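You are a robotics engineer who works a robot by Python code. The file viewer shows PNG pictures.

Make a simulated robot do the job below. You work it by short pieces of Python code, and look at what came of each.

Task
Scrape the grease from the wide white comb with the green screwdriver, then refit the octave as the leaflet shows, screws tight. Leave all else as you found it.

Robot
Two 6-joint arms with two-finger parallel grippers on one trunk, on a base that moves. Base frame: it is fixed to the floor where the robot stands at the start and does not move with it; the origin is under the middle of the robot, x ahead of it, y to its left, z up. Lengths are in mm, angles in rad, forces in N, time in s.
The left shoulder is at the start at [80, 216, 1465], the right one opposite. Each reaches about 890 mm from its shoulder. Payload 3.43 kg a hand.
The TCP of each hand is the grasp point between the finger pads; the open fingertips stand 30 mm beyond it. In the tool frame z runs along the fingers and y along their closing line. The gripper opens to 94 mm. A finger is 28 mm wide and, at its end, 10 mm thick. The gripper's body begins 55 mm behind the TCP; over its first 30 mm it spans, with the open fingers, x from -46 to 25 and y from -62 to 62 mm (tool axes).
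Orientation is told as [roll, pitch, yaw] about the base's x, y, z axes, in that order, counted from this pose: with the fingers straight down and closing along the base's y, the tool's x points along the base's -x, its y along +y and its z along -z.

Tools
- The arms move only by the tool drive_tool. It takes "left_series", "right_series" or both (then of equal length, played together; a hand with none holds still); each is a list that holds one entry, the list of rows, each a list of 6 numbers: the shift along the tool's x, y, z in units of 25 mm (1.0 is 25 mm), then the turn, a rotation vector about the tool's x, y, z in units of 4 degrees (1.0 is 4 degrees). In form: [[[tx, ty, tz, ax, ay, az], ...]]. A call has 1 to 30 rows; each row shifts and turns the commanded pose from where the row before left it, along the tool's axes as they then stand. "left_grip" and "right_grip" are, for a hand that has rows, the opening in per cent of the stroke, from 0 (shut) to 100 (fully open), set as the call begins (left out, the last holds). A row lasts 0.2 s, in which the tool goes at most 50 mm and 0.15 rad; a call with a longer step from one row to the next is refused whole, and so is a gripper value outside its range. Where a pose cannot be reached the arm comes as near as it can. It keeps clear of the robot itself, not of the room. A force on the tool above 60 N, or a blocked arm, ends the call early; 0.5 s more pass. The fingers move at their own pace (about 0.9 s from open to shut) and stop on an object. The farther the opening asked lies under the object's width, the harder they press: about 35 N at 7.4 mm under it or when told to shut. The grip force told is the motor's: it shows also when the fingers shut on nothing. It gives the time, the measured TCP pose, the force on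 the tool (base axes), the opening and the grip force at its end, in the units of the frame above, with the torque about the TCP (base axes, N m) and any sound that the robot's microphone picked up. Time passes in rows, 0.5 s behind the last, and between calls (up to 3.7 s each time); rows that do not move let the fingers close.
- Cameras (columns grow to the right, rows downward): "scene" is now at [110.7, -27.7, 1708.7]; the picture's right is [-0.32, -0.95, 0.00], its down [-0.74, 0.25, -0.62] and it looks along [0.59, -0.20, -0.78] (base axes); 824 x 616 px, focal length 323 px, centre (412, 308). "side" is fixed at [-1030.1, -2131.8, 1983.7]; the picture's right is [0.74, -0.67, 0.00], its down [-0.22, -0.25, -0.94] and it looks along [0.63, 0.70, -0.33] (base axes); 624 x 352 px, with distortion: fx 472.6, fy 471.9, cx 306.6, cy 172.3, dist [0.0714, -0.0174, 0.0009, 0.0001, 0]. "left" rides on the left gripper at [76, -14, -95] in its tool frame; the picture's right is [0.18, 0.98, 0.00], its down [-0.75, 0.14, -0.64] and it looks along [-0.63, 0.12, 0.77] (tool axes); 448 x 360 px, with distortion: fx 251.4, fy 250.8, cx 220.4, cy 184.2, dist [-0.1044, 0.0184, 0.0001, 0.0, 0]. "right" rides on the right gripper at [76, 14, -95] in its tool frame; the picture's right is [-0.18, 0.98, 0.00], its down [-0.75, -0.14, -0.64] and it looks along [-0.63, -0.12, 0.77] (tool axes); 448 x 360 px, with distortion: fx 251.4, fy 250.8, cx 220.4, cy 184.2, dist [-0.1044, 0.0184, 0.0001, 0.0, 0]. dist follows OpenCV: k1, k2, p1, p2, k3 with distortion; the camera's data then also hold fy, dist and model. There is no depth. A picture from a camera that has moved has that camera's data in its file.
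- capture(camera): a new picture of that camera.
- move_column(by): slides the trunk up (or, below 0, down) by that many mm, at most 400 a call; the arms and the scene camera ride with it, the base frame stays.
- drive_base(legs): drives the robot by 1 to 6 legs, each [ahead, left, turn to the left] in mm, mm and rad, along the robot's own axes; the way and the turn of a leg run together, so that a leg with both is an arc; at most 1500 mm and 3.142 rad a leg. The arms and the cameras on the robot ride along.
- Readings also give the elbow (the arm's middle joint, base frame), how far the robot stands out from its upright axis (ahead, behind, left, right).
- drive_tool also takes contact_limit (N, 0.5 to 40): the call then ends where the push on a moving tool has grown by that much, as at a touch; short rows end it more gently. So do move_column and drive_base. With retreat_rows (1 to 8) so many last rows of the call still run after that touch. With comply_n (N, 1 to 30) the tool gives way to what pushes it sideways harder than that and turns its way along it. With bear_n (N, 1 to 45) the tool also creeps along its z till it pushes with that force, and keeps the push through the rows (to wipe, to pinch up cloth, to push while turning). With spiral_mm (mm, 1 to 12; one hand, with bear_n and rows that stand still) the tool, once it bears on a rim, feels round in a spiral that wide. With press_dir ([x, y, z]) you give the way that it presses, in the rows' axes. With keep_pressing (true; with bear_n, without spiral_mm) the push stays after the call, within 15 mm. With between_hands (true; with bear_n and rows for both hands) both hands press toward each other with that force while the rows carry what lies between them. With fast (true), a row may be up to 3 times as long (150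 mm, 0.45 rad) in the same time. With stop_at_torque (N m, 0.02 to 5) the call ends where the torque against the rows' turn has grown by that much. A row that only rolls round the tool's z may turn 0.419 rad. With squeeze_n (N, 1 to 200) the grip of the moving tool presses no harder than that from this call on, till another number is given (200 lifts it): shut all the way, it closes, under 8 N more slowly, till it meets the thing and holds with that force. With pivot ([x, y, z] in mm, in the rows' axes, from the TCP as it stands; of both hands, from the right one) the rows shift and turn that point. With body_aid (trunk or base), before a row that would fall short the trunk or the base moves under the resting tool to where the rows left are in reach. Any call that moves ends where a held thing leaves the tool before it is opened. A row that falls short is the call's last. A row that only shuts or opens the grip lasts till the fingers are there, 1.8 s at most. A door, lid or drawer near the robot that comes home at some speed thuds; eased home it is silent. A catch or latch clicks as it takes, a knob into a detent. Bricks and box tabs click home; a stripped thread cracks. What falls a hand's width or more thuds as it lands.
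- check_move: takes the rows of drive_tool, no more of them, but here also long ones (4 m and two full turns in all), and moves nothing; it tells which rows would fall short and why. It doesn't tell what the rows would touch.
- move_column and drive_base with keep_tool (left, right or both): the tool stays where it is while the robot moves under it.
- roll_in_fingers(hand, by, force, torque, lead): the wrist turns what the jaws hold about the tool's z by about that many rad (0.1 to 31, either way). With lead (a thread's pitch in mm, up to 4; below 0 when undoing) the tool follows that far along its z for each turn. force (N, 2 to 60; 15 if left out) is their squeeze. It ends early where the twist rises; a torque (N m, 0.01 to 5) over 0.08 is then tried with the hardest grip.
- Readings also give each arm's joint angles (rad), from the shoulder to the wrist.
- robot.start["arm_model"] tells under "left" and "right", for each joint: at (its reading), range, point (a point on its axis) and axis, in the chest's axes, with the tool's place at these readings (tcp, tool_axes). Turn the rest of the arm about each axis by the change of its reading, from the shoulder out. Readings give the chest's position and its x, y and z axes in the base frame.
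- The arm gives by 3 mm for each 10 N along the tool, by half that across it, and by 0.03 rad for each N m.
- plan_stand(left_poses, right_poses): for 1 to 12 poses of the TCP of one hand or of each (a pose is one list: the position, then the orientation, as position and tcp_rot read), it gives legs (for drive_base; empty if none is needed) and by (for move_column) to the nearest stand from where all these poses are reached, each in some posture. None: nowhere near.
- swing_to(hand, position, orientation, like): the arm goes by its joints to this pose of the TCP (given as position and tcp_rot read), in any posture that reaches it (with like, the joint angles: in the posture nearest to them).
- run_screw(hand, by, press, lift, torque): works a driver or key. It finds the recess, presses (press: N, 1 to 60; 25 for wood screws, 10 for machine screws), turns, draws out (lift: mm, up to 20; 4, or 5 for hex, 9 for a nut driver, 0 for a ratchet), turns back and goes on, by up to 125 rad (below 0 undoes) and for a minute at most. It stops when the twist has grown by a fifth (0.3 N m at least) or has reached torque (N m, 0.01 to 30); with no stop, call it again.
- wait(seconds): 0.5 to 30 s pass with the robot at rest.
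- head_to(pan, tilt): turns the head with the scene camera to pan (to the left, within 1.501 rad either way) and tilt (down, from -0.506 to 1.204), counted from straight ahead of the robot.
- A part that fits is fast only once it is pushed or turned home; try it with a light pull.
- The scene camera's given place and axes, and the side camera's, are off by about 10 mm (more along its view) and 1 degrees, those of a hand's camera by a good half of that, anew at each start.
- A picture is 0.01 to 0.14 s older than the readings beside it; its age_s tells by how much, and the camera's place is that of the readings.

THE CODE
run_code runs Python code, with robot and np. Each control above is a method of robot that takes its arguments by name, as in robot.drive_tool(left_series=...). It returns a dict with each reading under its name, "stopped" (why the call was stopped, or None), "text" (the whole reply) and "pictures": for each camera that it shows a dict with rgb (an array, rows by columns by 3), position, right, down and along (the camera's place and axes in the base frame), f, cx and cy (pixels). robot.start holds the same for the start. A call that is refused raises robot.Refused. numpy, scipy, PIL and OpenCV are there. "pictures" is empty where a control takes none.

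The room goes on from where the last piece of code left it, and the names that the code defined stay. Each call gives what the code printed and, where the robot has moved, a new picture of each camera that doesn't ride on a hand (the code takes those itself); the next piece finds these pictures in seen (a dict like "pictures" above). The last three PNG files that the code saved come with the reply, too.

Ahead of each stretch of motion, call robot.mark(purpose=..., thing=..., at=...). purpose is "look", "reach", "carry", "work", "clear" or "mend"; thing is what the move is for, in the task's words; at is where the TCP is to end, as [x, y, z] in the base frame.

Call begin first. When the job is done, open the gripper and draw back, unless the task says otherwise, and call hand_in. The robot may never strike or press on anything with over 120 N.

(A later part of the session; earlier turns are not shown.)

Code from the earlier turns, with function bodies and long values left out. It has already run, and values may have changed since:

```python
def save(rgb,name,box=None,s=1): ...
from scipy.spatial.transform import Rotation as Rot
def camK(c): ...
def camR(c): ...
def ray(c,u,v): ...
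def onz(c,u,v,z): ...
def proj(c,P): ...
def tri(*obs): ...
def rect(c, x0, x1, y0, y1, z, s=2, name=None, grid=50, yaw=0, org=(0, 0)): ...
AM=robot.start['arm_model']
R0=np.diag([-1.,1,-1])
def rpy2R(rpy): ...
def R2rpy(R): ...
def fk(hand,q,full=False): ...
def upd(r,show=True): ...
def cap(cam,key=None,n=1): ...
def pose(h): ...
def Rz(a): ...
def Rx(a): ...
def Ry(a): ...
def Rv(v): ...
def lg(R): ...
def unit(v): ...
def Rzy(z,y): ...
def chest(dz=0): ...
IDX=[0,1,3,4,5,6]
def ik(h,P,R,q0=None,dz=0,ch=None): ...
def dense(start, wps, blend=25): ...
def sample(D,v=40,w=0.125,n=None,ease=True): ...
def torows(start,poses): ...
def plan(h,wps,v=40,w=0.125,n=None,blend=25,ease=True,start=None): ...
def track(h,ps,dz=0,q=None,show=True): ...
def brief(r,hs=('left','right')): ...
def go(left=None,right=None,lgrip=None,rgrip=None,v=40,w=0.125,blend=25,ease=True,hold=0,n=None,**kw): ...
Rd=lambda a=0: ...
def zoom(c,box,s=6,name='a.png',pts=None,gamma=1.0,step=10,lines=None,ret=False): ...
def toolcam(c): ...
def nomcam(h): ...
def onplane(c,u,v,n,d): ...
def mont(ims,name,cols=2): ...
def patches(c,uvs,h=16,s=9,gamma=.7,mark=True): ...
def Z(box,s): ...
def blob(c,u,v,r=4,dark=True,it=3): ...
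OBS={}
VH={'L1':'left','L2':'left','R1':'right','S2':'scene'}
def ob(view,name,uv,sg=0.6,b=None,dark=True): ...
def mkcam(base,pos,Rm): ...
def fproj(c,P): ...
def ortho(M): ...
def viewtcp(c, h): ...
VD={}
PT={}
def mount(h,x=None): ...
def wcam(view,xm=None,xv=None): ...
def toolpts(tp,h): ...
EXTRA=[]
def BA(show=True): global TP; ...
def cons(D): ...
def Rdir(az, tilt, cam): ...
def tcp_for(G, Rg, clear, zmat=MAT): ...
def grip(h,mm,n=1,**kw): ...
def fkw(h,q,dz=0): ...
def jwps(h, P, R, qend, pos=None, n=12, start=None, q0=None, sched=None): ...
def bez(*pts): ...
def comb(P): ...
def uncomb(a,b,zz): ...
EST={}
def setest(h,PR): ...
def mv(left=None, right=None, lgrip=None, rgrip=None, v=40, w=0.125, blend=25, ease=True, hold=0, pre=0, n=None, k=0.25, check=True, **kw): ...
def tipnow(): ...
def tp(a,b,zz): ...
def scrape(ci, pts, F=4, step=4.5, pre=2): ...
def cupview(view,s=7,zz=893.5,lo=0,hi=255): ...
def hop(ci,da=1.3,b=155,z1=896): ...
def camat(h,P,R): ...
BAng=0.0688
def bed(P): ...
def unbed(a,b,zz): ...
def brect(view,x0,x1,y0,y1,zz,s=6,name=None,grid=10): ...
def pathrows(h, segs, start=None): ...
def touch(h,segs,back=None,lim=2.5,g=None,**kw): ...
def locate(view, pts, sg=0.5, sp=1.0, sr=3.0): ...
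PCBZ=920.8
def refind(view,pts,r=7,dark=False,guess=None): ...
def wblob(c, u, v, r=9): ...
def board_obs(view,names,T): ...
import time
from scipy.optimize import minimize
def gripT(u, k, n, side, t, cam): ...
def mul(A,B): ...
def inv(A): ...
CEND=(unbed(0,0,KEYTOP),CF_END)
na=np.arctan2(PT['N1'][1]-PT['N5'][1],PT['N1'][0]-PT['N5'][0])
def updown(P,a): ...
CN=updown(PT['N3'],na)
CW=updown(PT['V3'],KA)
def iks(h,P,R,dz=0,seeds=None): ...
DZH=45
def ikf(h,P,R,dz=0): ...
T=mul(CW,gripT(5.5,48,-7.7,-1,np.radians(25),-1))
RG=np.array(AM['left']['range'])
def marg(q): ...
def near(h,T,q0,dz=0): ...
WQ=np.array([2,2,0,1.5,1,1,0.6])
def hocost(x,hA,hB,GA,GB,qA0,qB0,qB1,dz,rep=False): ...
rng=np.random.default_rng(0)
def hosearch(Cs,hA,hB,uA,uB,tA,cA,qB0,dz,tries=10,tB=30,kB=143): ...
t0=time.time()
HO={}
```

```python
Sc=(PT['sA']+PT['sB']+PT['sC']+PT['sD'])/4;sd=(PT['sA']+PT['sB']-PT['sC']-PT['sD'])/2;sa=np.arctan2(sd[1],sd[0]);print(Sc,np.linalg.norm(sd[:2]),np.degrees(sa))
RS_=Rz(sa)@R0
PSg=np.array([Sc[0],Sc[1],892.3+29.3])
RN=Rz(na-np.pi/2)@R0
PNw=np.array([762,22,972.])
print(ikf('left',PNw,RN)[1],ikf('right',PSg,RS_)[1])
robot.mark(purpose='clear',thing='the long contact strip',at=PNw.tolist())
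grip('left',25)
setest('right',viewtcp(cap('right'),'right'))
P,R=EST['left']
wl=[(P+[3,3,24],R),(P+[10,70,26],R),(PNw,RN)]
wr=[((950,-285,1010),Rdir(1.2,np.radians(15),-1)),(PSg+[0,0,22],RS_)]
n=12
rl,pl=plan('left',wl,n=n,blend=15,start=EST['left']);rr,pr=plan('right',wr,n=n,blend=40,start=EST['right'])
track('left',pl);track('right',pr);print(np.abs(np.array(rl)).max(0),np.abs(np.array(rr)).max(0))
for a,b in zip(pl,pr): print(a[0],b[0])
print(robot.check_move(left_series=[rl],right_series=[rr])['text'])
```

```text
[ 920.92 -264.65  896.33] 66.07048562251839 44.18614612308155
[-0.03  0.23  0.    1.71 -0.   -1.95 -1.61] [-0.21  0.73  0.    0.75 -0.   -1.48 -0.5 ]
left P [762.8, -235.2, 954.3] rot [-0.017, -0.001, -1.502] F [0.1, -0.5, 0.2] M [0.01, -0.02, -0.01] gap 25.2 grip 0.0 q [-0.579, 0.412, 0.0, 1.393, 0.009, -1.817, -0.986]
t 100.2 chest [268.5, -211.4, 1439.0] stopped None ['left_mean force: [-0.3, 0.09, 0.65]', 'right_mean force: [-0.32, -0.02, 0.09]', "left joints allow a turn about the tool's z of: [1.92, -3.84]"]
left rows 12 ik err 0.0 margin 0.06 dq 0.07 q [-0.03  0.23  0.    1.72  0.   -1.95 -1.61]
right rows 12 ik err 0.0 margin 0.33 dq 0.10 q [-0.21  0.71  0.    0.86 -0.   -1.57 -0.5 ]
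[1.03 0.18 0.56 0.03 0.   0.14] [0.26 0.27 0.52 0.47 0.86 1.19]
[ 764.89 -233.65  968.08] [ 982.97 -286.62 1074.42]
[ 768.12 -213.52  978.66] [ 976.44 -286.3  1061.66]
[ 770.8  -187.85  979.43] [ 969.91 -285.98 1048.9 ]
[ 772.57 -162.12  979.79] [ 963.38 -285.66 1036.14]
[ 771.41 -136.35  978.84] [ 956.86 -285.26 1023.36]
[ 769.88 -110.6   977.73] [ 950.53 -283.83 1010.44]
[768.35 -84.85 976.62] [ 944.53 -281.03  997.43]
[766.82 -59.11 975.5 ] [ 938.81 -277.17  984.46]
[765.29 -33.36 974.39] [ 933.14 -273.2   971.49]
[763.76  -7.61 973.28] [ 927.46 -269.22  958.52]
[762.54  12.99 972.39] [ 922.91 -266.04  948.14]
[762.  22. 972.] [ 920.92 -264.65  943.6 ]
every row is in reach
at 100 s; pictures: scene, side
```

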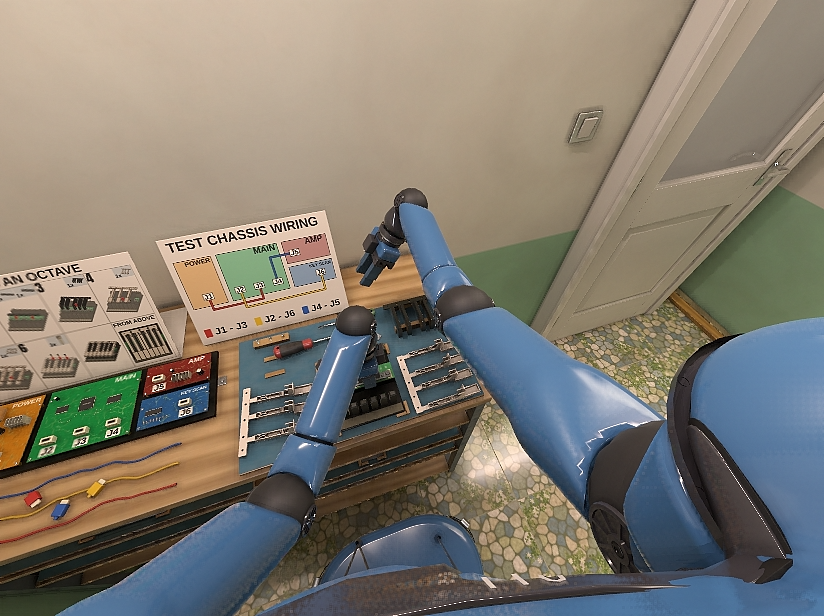

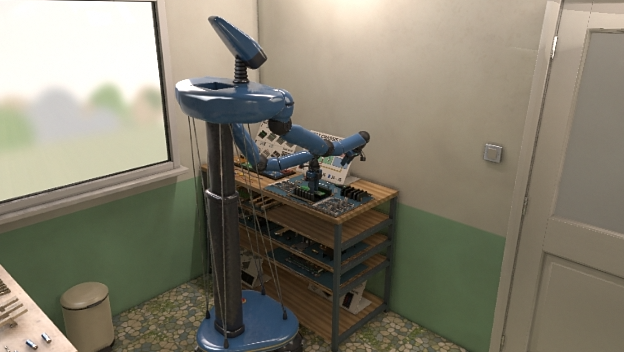

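```python
robot.mark(purpose='reach',thing='the short contact strip',at=PSg.tolist())
mv(left=wl,right=wr,n=12,blend=20,rgrip=27)
R20=cap('right','R20',4);VH['R20']='right';L16=cap('left','L16',4);VH['L16']='left';S13=cap('scene','S13',3);VH['S13']='scene'
zoom(R20,(100,0,400,240),4.8,'a.png',gamma=.8,pts=fproj(wcam('R20'),np.array([PT[n] for n in('sA','sB','sC','sD','gtip','rtip')])))
zoom(L16,(0,0,448,260),3.3,'b.png',gamma=.8,pts=fproj(wcam('L16'),np.array([PT['N%d'%i] for i in range(1,6)])))
zoom(S13,(290,320,430,440),8,'c.png',gamma=.8)
```

```text
left P [759.8, 22.6, 971.6] rot [-0.004, -0.001, -1.568] F [-0.6, 0.2, -0.5] M [-0.02, -0.03, 0.02] gap 25.2 grip 0.1 q [-0.033, 0.229, 0.0, 1.717, 0.0, -1.95, -1.599]
right P [920.5, -263.9, 943.0] rot [-0.003, -0.003, 0.773] F [-0.3, -0.6, -0.3] M [-0.01, -0.02, -0.01] gap 26.5 grip 0.1 q [-0.209, 0.705, 0.0, 0.862, -0.003, -1.564, -0.499]
t 102.9 chest [268.1, -211.2, 1439.0] stopped None ["left joints allow a turn about the tool's z of: [1.396, -4.538]", "right joints allow a turn about the tool's z of: [3.491, -2.443]"]
 miss left [-2.2  0.6 -0.4] [-0.06  0.23  0.54]
 miss right [-0.42  0.75 -0.6 ] [-0.   -0.24  0.1 ]
at 103 s; pictures: scene, side, a.png, b.png, c.png
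```

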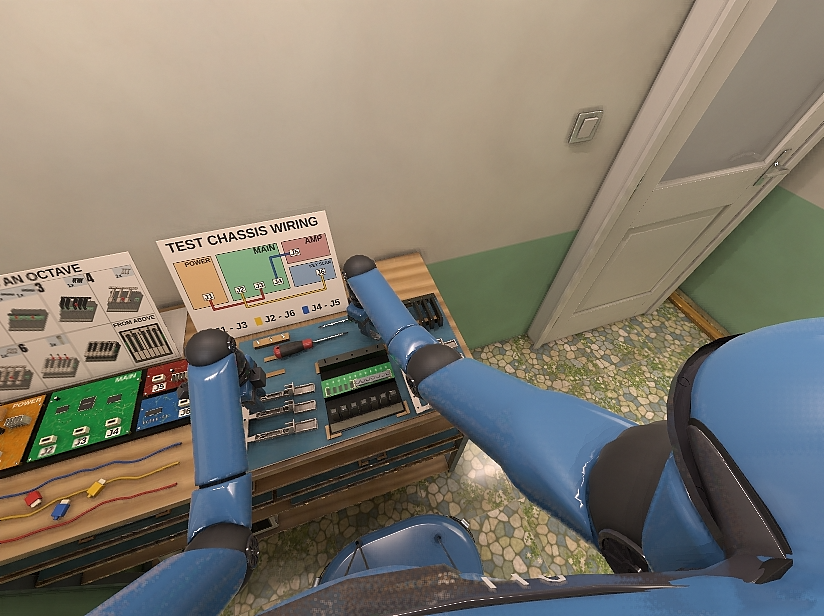

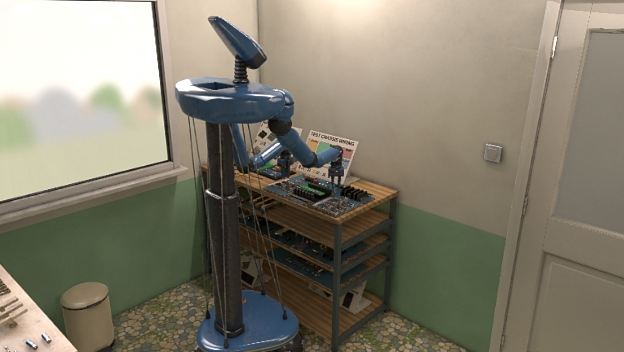

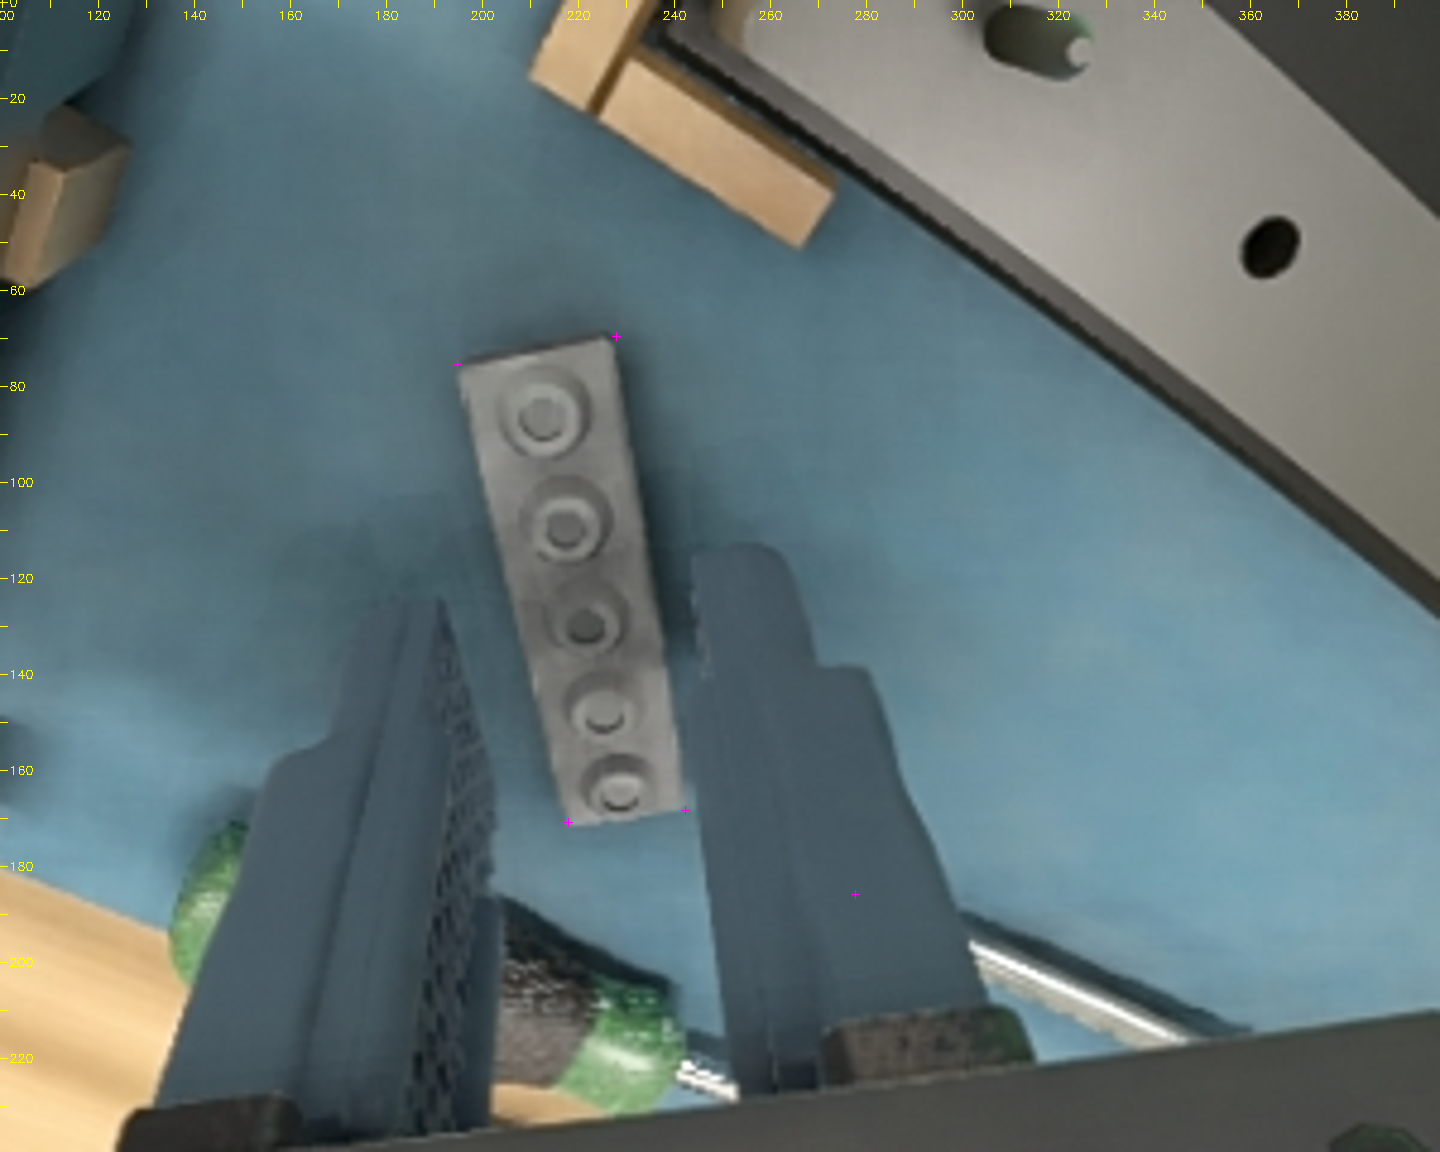

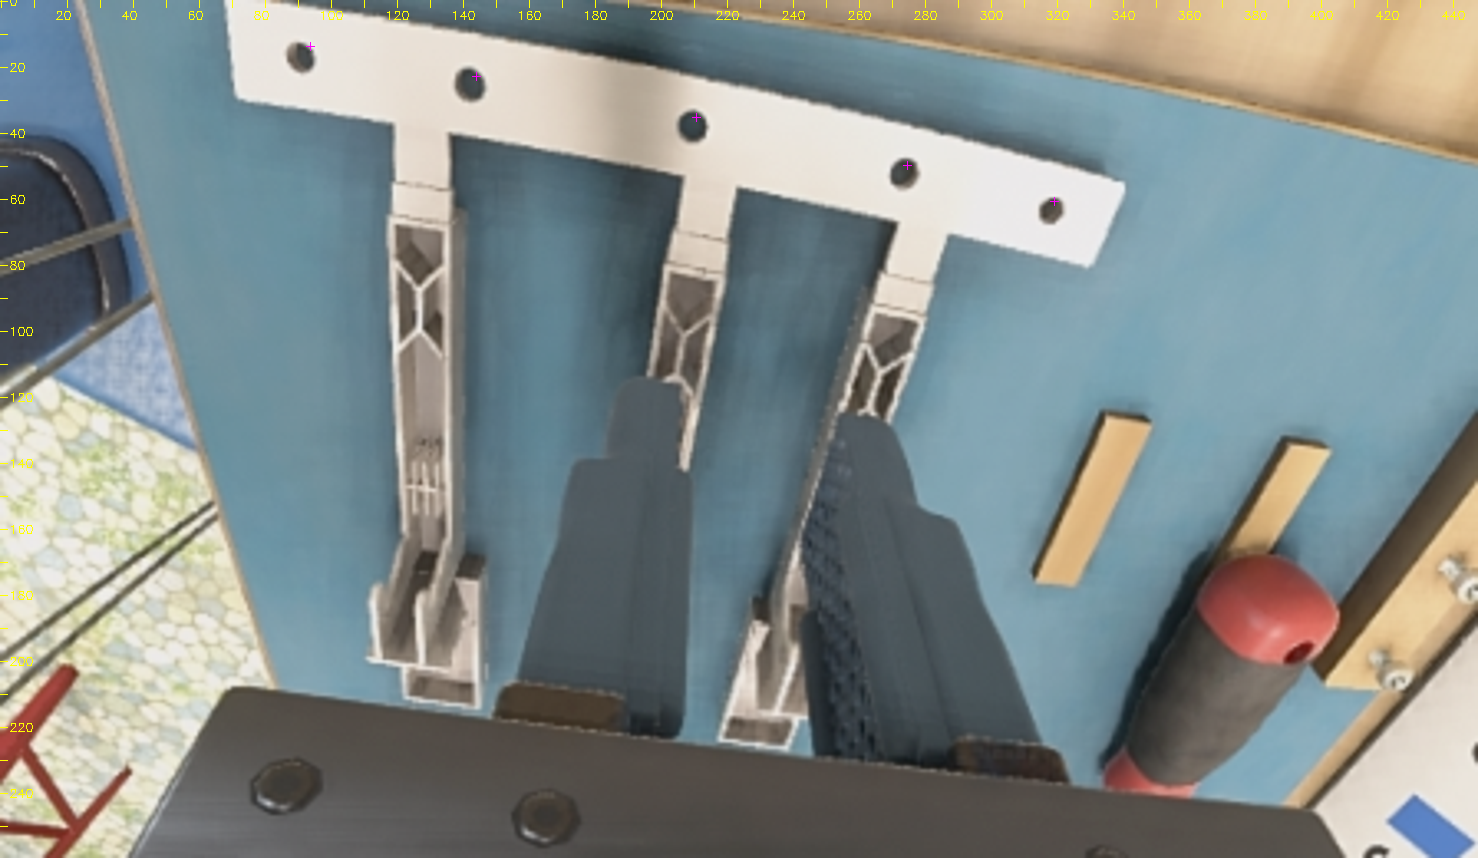

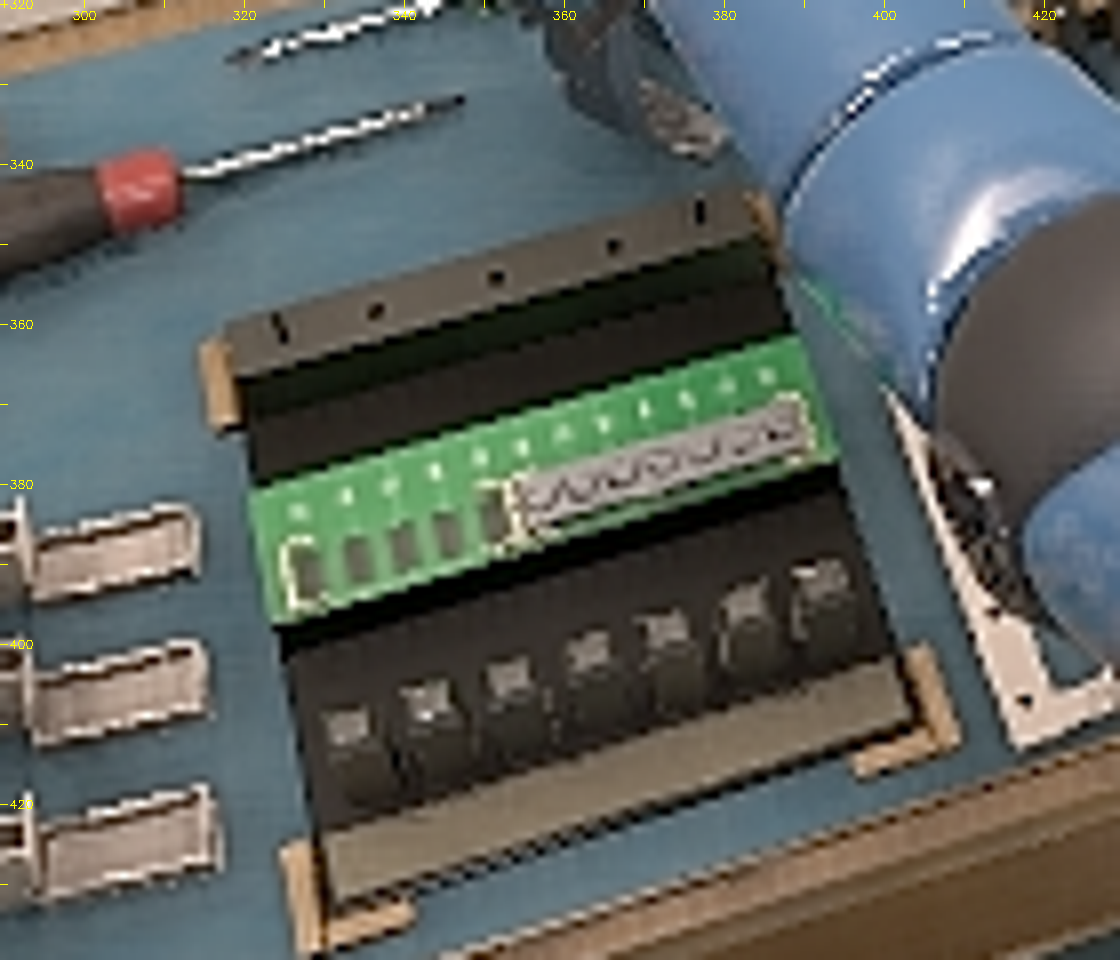

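```python
z=Z((100,0),4.8)
for n,p in dict(sD=(460,369),sC=(613,341),sA=(569,826),sB=(686,811)).items(): ob('R20',n,z(*p),0.5)
ob('R20','H3',z(1270,246),0.4,9)
z=Z((0,0),3.3)
for n,p in dict(N5=(301,57),N4=(470,84),N3=(692,125),N2=(904,173),N1=(1051,210)).items(): ob('L16',n,z(*p),0.3,7)
for n,p in dict(sl1=(1033,577),sl4=(1077,586),sl2=(1103,415),sl3=(1150,422)).items(): ob('L16',n,z(*p),0.7)
BA(False);print(VD['R20'],VD['L16'],[PT[n] for n in('N1','N3','N5','sA','sC','H2')])
setest('right',wcam('R20')['T']);setest('left',wcam('L16')['T'])
Sc=(PT['sA']+PT['sB']+PT['sC']+PT['sD'])/4;sd=(PT['sA']+PT['sB']-PT['sC']-PT['sD'])/2;sa=np.arctan2(sd[1],sd[0]);RS_=Rz(sa)@R0
PSg=np.array([Sc[0],Sc[1],892.3+29.3])
touch('right',[(PSg+[0,0,3.5],RS_,6),(PSg+[0,0,-2.5],RS_,1.0)],back=[0,0,0.6],lim=2.5)
grip('right',0,squeeze_n=12)
R21=cap('right','R21',3);VH['R21']='right';print(viewtcp(R21,'right')[0])
zoom(R21,(130,20,330,230),5,'a.png',gamma=.8)
```

```text
[-0.43 -0.21  0.28 -0.16  0.27 -0.36] [-0.06  0.21 -0.19  0.01 -0.1  -0.44] [array([812.47,  67.44, 902.41]), array([742.43,  67.86, 902.27]), array([672.42,  68.17, 902.51]), array([ 950.7 , -247.46,  896.22]), array([ 891.1 , -281.18,  895.73]), array([ 842.  , -205.04,  927.07])]
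right P [921.2, -264.7, 923.1] rot [0.006, 0.004, 0.776] F [0.6, 0.2, 0.5] M [0.01, 0.03, 0.02] gap 26.5 grip 0.0 q [-0.206, 0.731, 0.0, 0.747, 0.002, -1.484, -0.504]
t 105.7 chest [268.5, -211.2, 1438.9] stopped None ["right joints allow a turn about the tool's z of: [3.491, -2.443]", 'a touch in row 10; it went on from row 11']
 miss [ 0.23 -0.22  3.4 ] [0.09 0.4  0.16]
right P [921.2, -264.6, 922.9] rot [0.006, 0.005, 0.776] F [-0.5, 0.6, 0.6] M [0.03, 0.01, 0.03] gap 17.2 grip 10.0 q [-0.208, 0.737, 0.0, 0.738, 0.003, -1.482, -0.504]
t 107.0 chest [268.2, -211.2, 1439.0] stopped None ['left_mean force: [0.14, 0.11, -0.2]', 'right_mean force: [-0.09, 0.0, 0.13]', "right joints allow a turn about the tool's z of: [3.491, -2.443]"]
[ 921.74 -264.9   922.56]
at 107 s; pictures: scene, side, a.png
```

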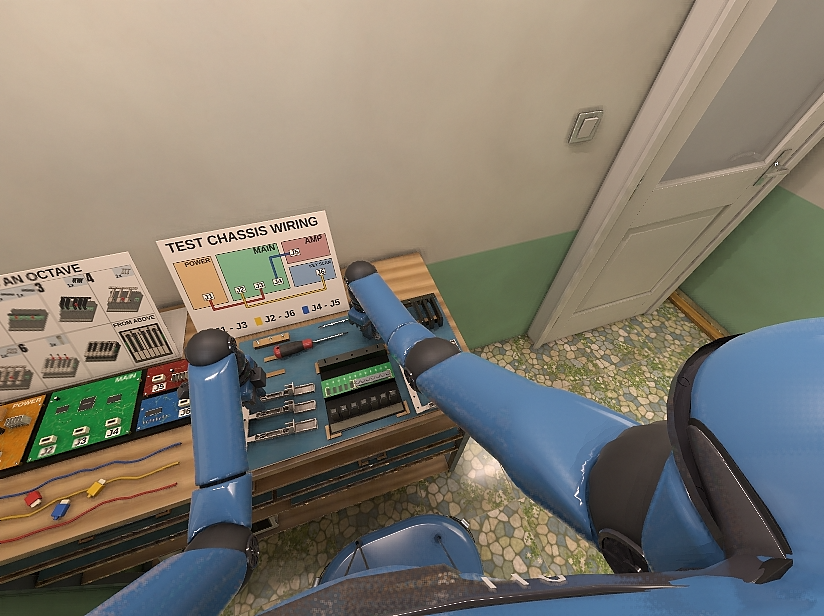

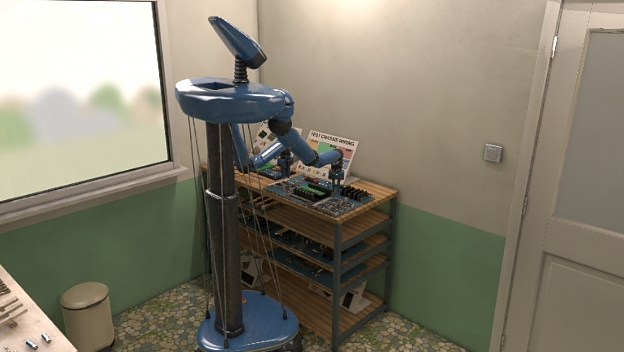

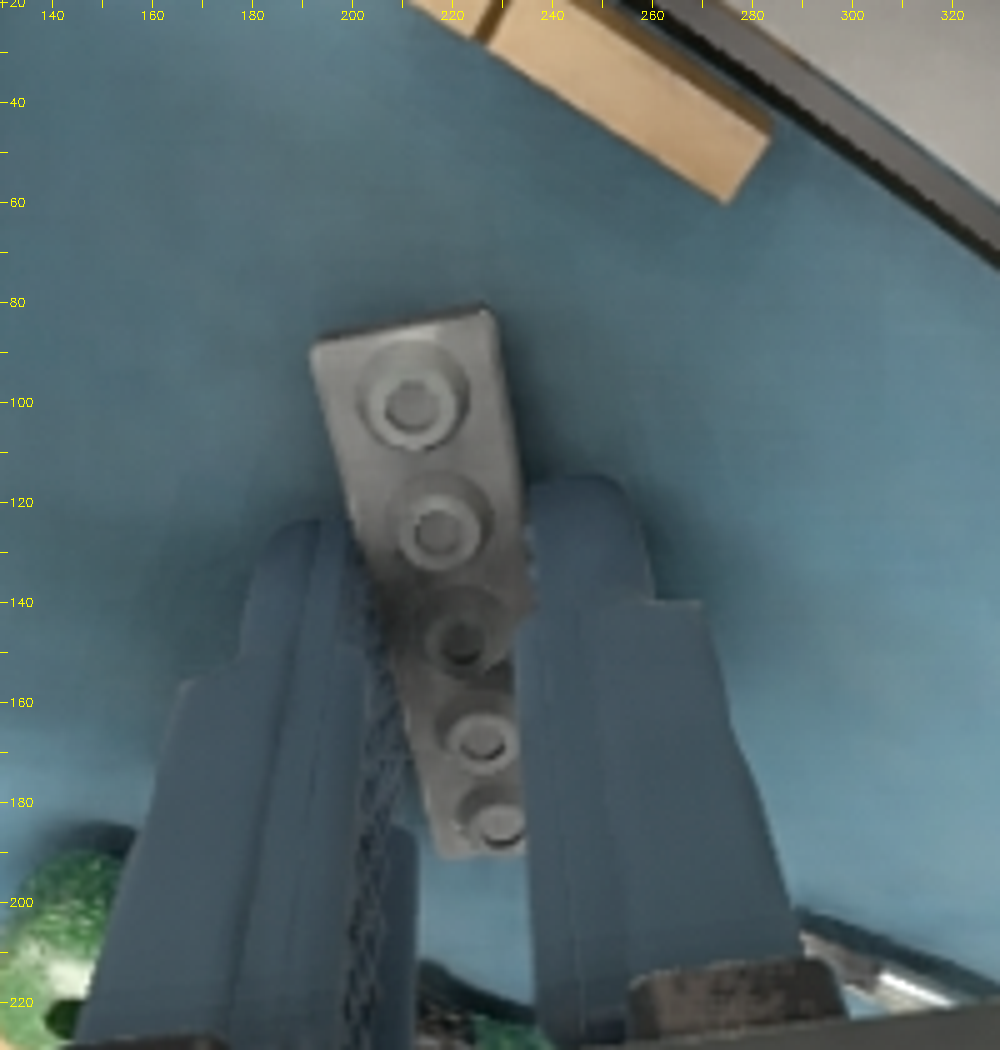

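```python
MAT=892.4
z=Z((130,20),5);m=mount('right')
c1=onplane(m,*z(309,348),[0,0,1],26.8);c2=onplane(m,*z(497,315),[0,0,1],26.8);c3=onplane(m,*z(438,859),[0,0,1],26.8)
print(c1,c2,c3,np.linalg.norm(c1-c2),np.linalg.norm(c1-c3))
ScT=(c2+c3)/2;print(ScT)
setest('right',viewtcp(R21,'right'))
RSs=Rz(BAng+np.pi/2)@R0
PSs=unbed(-80.9,47.8,PCBZ+4.6)-RSs@ScT;print(PSs)
P,R=EST['right']
robot.mark(purpose='carry',thing='the short contact strip',at=PSs.tolist())
mv(right=[(P+[-8,4,66],R@Rv([0,0,-0.1])),(PSs+[25,-15,36],RSs),(PSs+[0,0,5.5],RSs)],v=30,blend=28)
R22=cap('right','R22',4);VH['R22']='right'
T=locate('R22',board_obs('R22',['d6','d7','d8','d9','H1'],EST['right']));P,R=T
print('strip corners',[bed(P+R@x) for x in(c1,c2,c3)])
zoom(R22,(60,0,330,230),5,'a.png',gamma=.9,pts=fproj(wcam('R22'),np.array([PT['d%d'%i] for i in range(4,13)]+[PT['H1']]+[unbed(a,b,PCBZ+3) for a in(-71.5,-90.3) for b in(13.7,82.3)])))
```

```text
[32.93 -9.26 26.8 ] [32.8   9.05 26.8 ] [-33.91  -9.27  26.8 ] 18.31715155994103 66.84165884436126
[-0.56 -0.11 26.8 ]
[ 757.94 -163.48  952.2 ]
right P [756.9, -161.7, 956.6] rot [-0.004, 0.006, 1.632] F [0.1, 0.9, 0.0] M [0.04, -0.01, -0.01] gap 17.2 grip 9.6 q [-0.517, 0.342, 0.0, 1.508, -0.007, -1.848, -1.052]
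t 109.7 chest [268.3, -211.3, 1439.0] stopped None ["right joints allow a turn about the tool's z of: [4.014, -1.92]"]
 miss right [-1.04  1.78 -1.1 ] [-0.33 -0.25 -0.43]
R22 dv [-0.07 -0.86  0.27 -0.14  0.11 -1.94] res [[0.1, -0.3], [-0.0, 0.1], [0.1, 0.4], [0.0, -0.0], [-0.3, -0.2]]
strip corners [array([-72.83,  14.43, 930.58]), array([-91.15,  14.72, 930.5 ]), array([-72.24,  81.27, 930.27])]
at 110 s; pictures: scene, side, a.png
```

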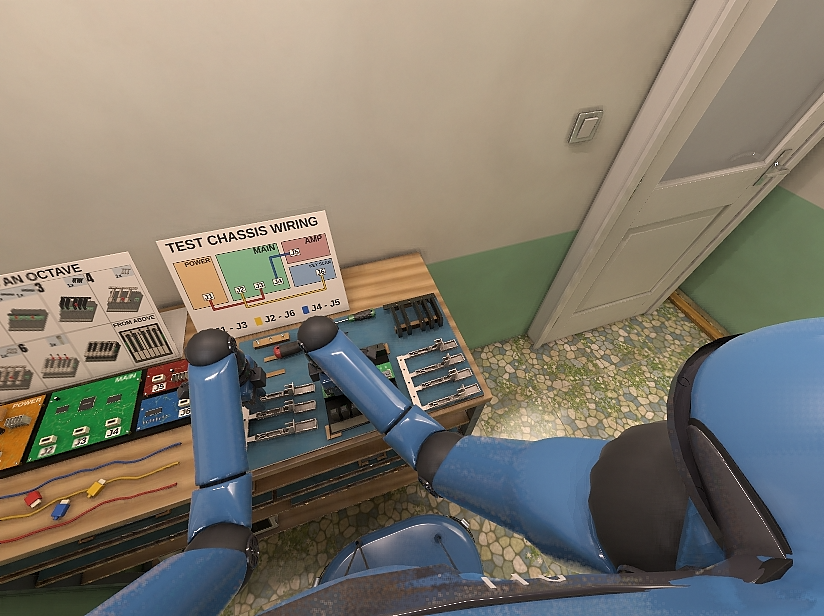

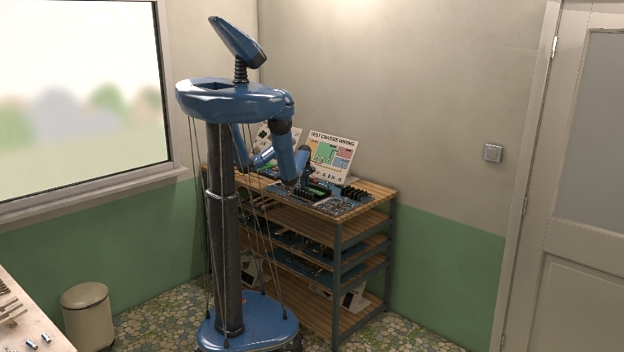

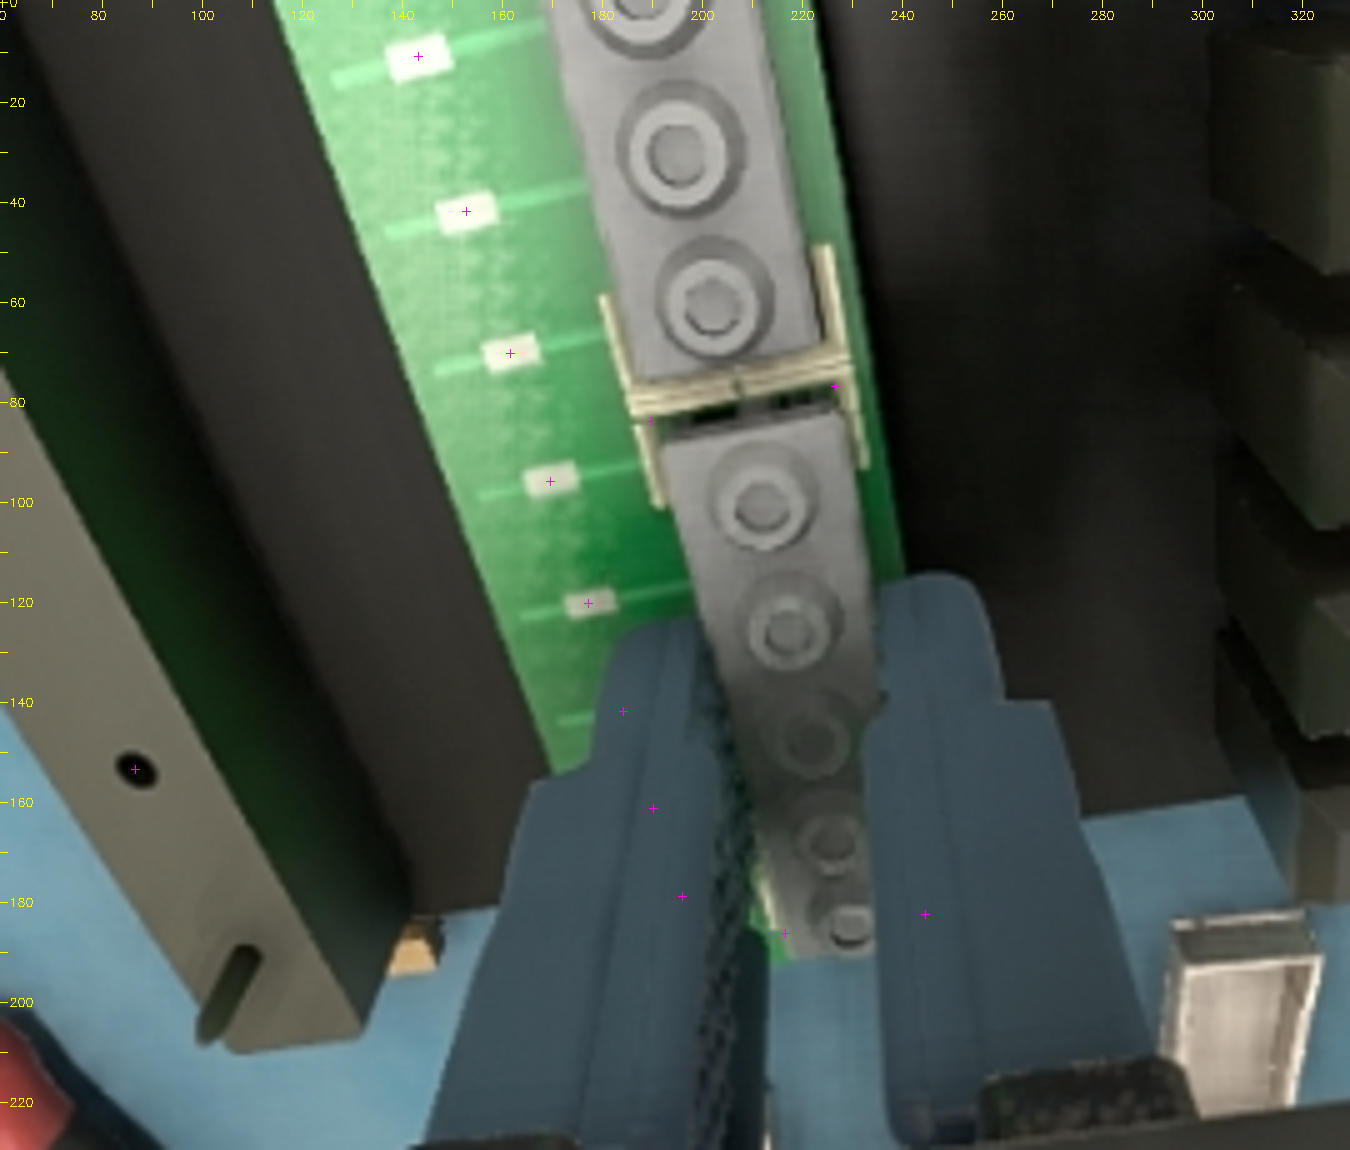

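```python
setest('right',T)
Pq=unbed(-80.9,47.85,0)-RSs@ScT;Pq[2]=P[2]
touch('right',[(Pq+[0,0,-1.6],RSs,0.9),(Pq+[0,0,-8],RSs,0.9)],lim=3.0)
R23=cap('right','R23',4);VH['R23']='right'
T=locate('R23',board_obs('R23',['d6','d7','d8','d9','H1'],(Pq+[0,0,-4.5],RSs)));P,R=T
print('strip corners',[bed(P+R@x) for x in(c1,c2,c3)])
zoom(R23,(140,10,280,210),5.5,'a.png',gamma=.9)
```

```text
right P [757.5, -163.0, 952.1] rot [0.002, -0.002, 1.648] F [-0.8, 0.1, -1.2] M [-0.1, 0.11, -0.05] gap 17.2 grip 10.0 q [-0.511, 0.344, 0.0, 1.492, 0.002, -1.836, -1.072]
t 111.9 chest [268.1, -211.2, 1438.9] stopped stopped in row 9 (right hand): the force on the tool changed by as much as was asked; the commanded pose now lies on the row's line, as far along as the tool got ["right joints allow a turn about the tool's z of: [4.014, -1.92]", 'heard: snap', "stopped in row 9 (right hand): the force on the tool changed by as much as was asked; the commanded pose now lies on the row's line, as far along as the tool got"]
 miss [-0.43  0.43  2.91] [0.11 0.12 0.48]
R23 dv [ 0.01 -0.52  0.38 -0.09  0.09 -1.51] res [[0.1, -0.3], [0.0, 0.2], [0.0, 0.3], [0.1, 0.0], [-0.2, -0.2]]
strip corners [array([-71.77,  14.21, 925.67]), array([-90.09,  14.2 , 925.72]), array([-72.29,  81.05, 925.76])]
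at 112 s; pictures: scene, side, a.png
```

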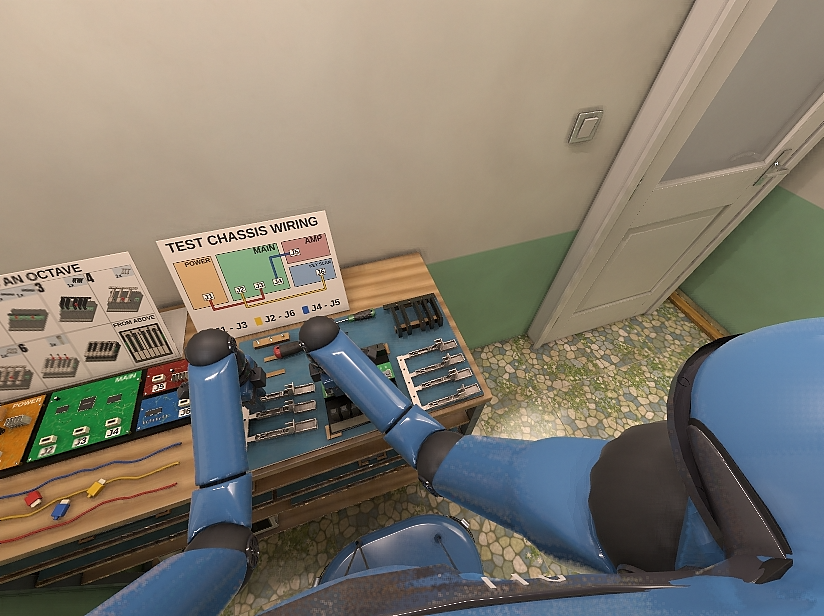

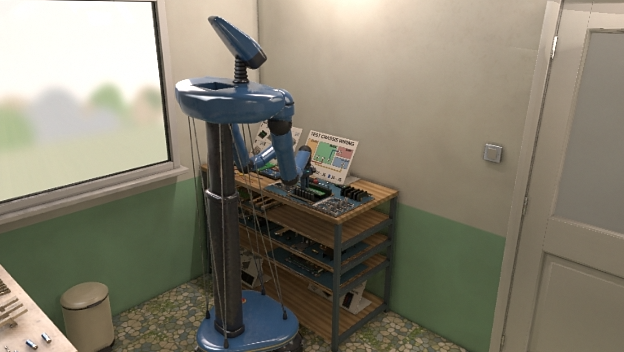

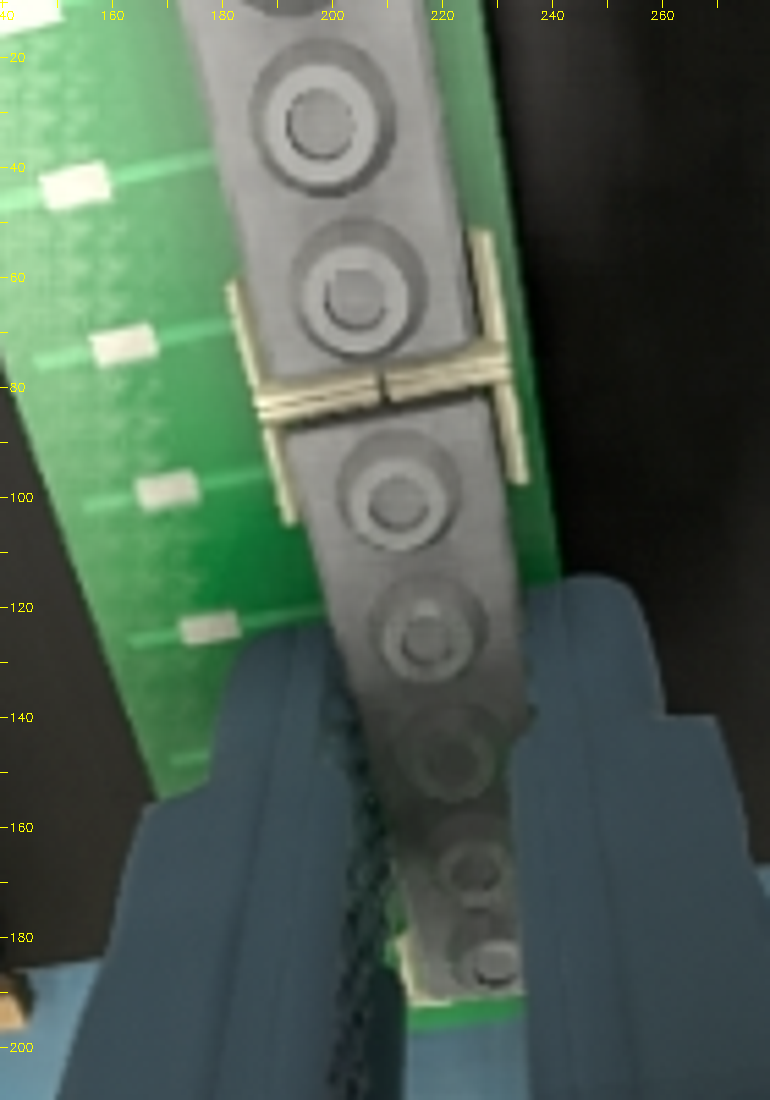

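```python
z=Z((0,0),3.3)
for n,p in dict(B1=(949,130),B2=(1000,173),B3=(1072,235),B4=(1147,301),B5=(1206,353)).items(): ob('R14',n,z(*p),0.6)
for n,p in dict(H1=(454,73),H2=(497,119),H3=(545,169)).items(): ob('R14',n,z(*p),0.3,3.2)
for n,p in dict(sC=(695,214),sD=(735,217),sA=(764,96),sB=(730,93)).items(): ob('R14',n,z(*p),0.8)
VH['R16']='right';ob('R16','B1',z(544,55),0.7)
for n,p in dict(sA=(906,345),sC=(1342,174),lA=(1176,403),lB=(1255,396),H3=(1396,526),H2=(1309,578)).items(): ob('R16',n,z(*p),1.0)
ob('R1','B3',(447-1298/3+.33,359-461/3+.33),0.7);ob('R1','B2',(447-1239/3+.33,359-400/3+.33),0.7)
BA(False)
for i in range(1,6): print(i,PT['B%d'%i])
ba=np.arctan2(PT['B5'][0]-PT['B1'][0],-(PT['B5'][1]-PT['B1'][1]));print(ba)
a=rect(wcam('R6'),-115,20,-90,90,934,5,grid=10,yaw=ba,org=PT['B3'][:2]);b=rect(wcam('R1'),-115,20,-90,90,934,5,grid=10,yaw=ba,org=PT['B3'][:2])
c_=rect(wcam('R14'),-115,20,-90,90,934,5,grid=10,yaw=ba,org=PT['B3'][:2]);d_=rect(wcam('L1'),-115,20,-90,90,934,5,grid=10,yaw=ba,org=PT['B3'][:2])
mont([a,b,c_,d_],'a.png',2)
```

```text
1 [ 991.03 -329.33  914.73]
2 [1024.66 -328.29  867.  ]
3 [1044.67 -363.8   843.06]
4 [1013.65 -431.82  894.06]
5 [1023.52 -461.49  883.56]
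0.2411115933558343
at 112 s; pictures: a.png
```

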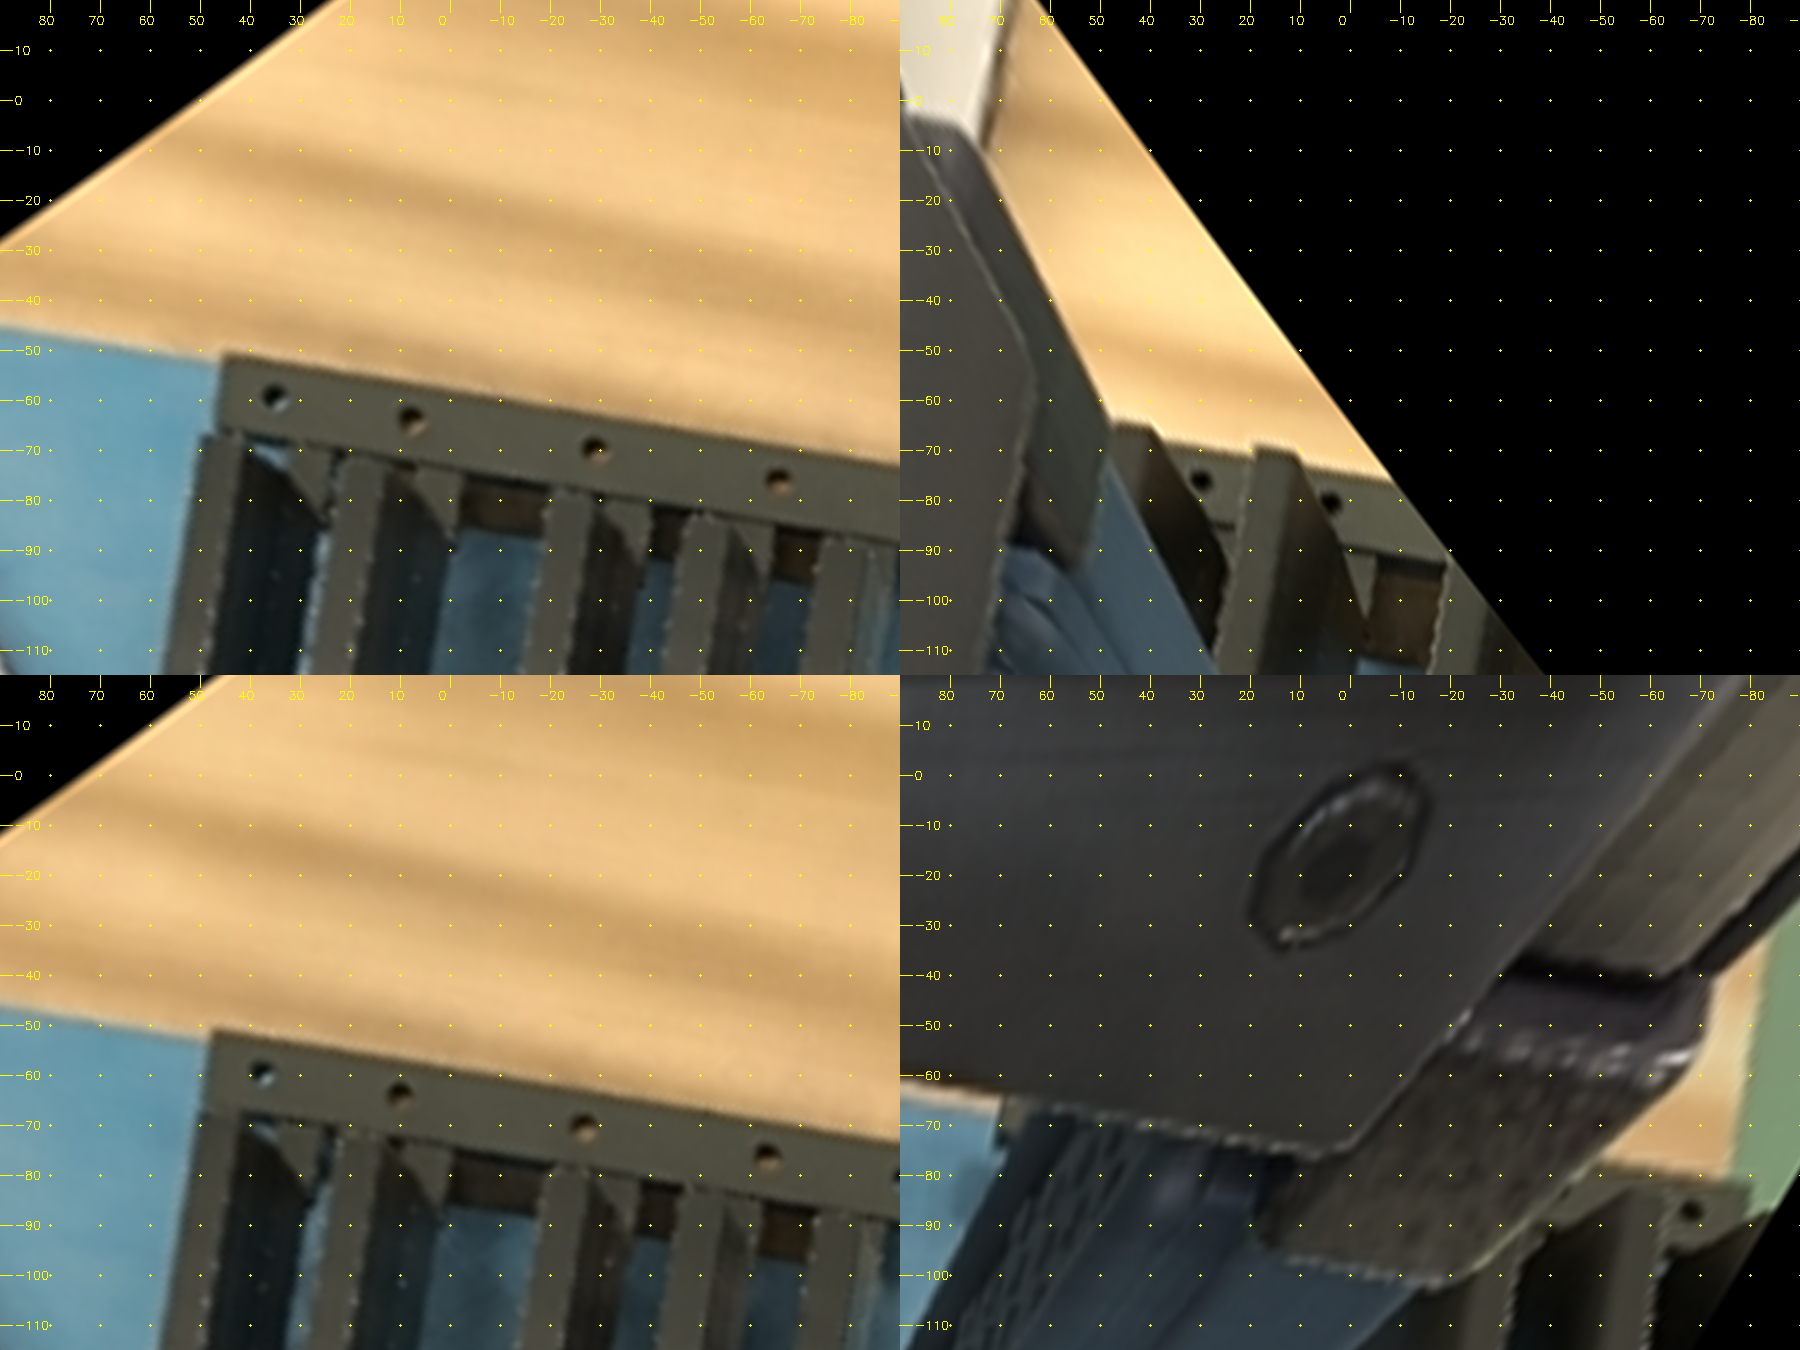

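```python
OBS[('R1','B1')]=OBS.pop(('R1','B2'));OBS[('R1','B2')]=OBS.pop(('R1','B3'))
for i in range(1,6): PT['B%d'%i]=onz(wcam('R6'),*OBS[('R6','B%d'%i)][:2],914.8)
def consB(D):
    zs=np.array([D['B%d'%i][2] for i in range(1,6)]);return list((zs-zs.mean())/0.4)
EXTRA[:]=[cons,consB];BA(False)
for i in range(1,6): print(i,PT['B%d'%i])
ba=np.arctan2(PT['B5'][0]-PT['B1'][0],-(PT['B5'][1]-PT['B1'][1]));print(ba,np.linalg.norm(PT['B5']-PT['B1']))
mont([rect(wcam(v),-115,20,-90,90,934,4.2,grid=10,yaw=ba,org=PT['B3'][:2]) for v in('R6','R1','R14','L1')],'a.png',2)
```

```text
1 [ 991.44 -328.44  913.32]
2 [ 994.1  -358.28  913.27]
3 [ 997.28 -398.74  913.29]
4 [1000.32 -438.46  913.29]
5 [1002.71 -468.37  913.29]
0.08034760665260021 140.3865663553768
at 112 s; pictures: a.png
```

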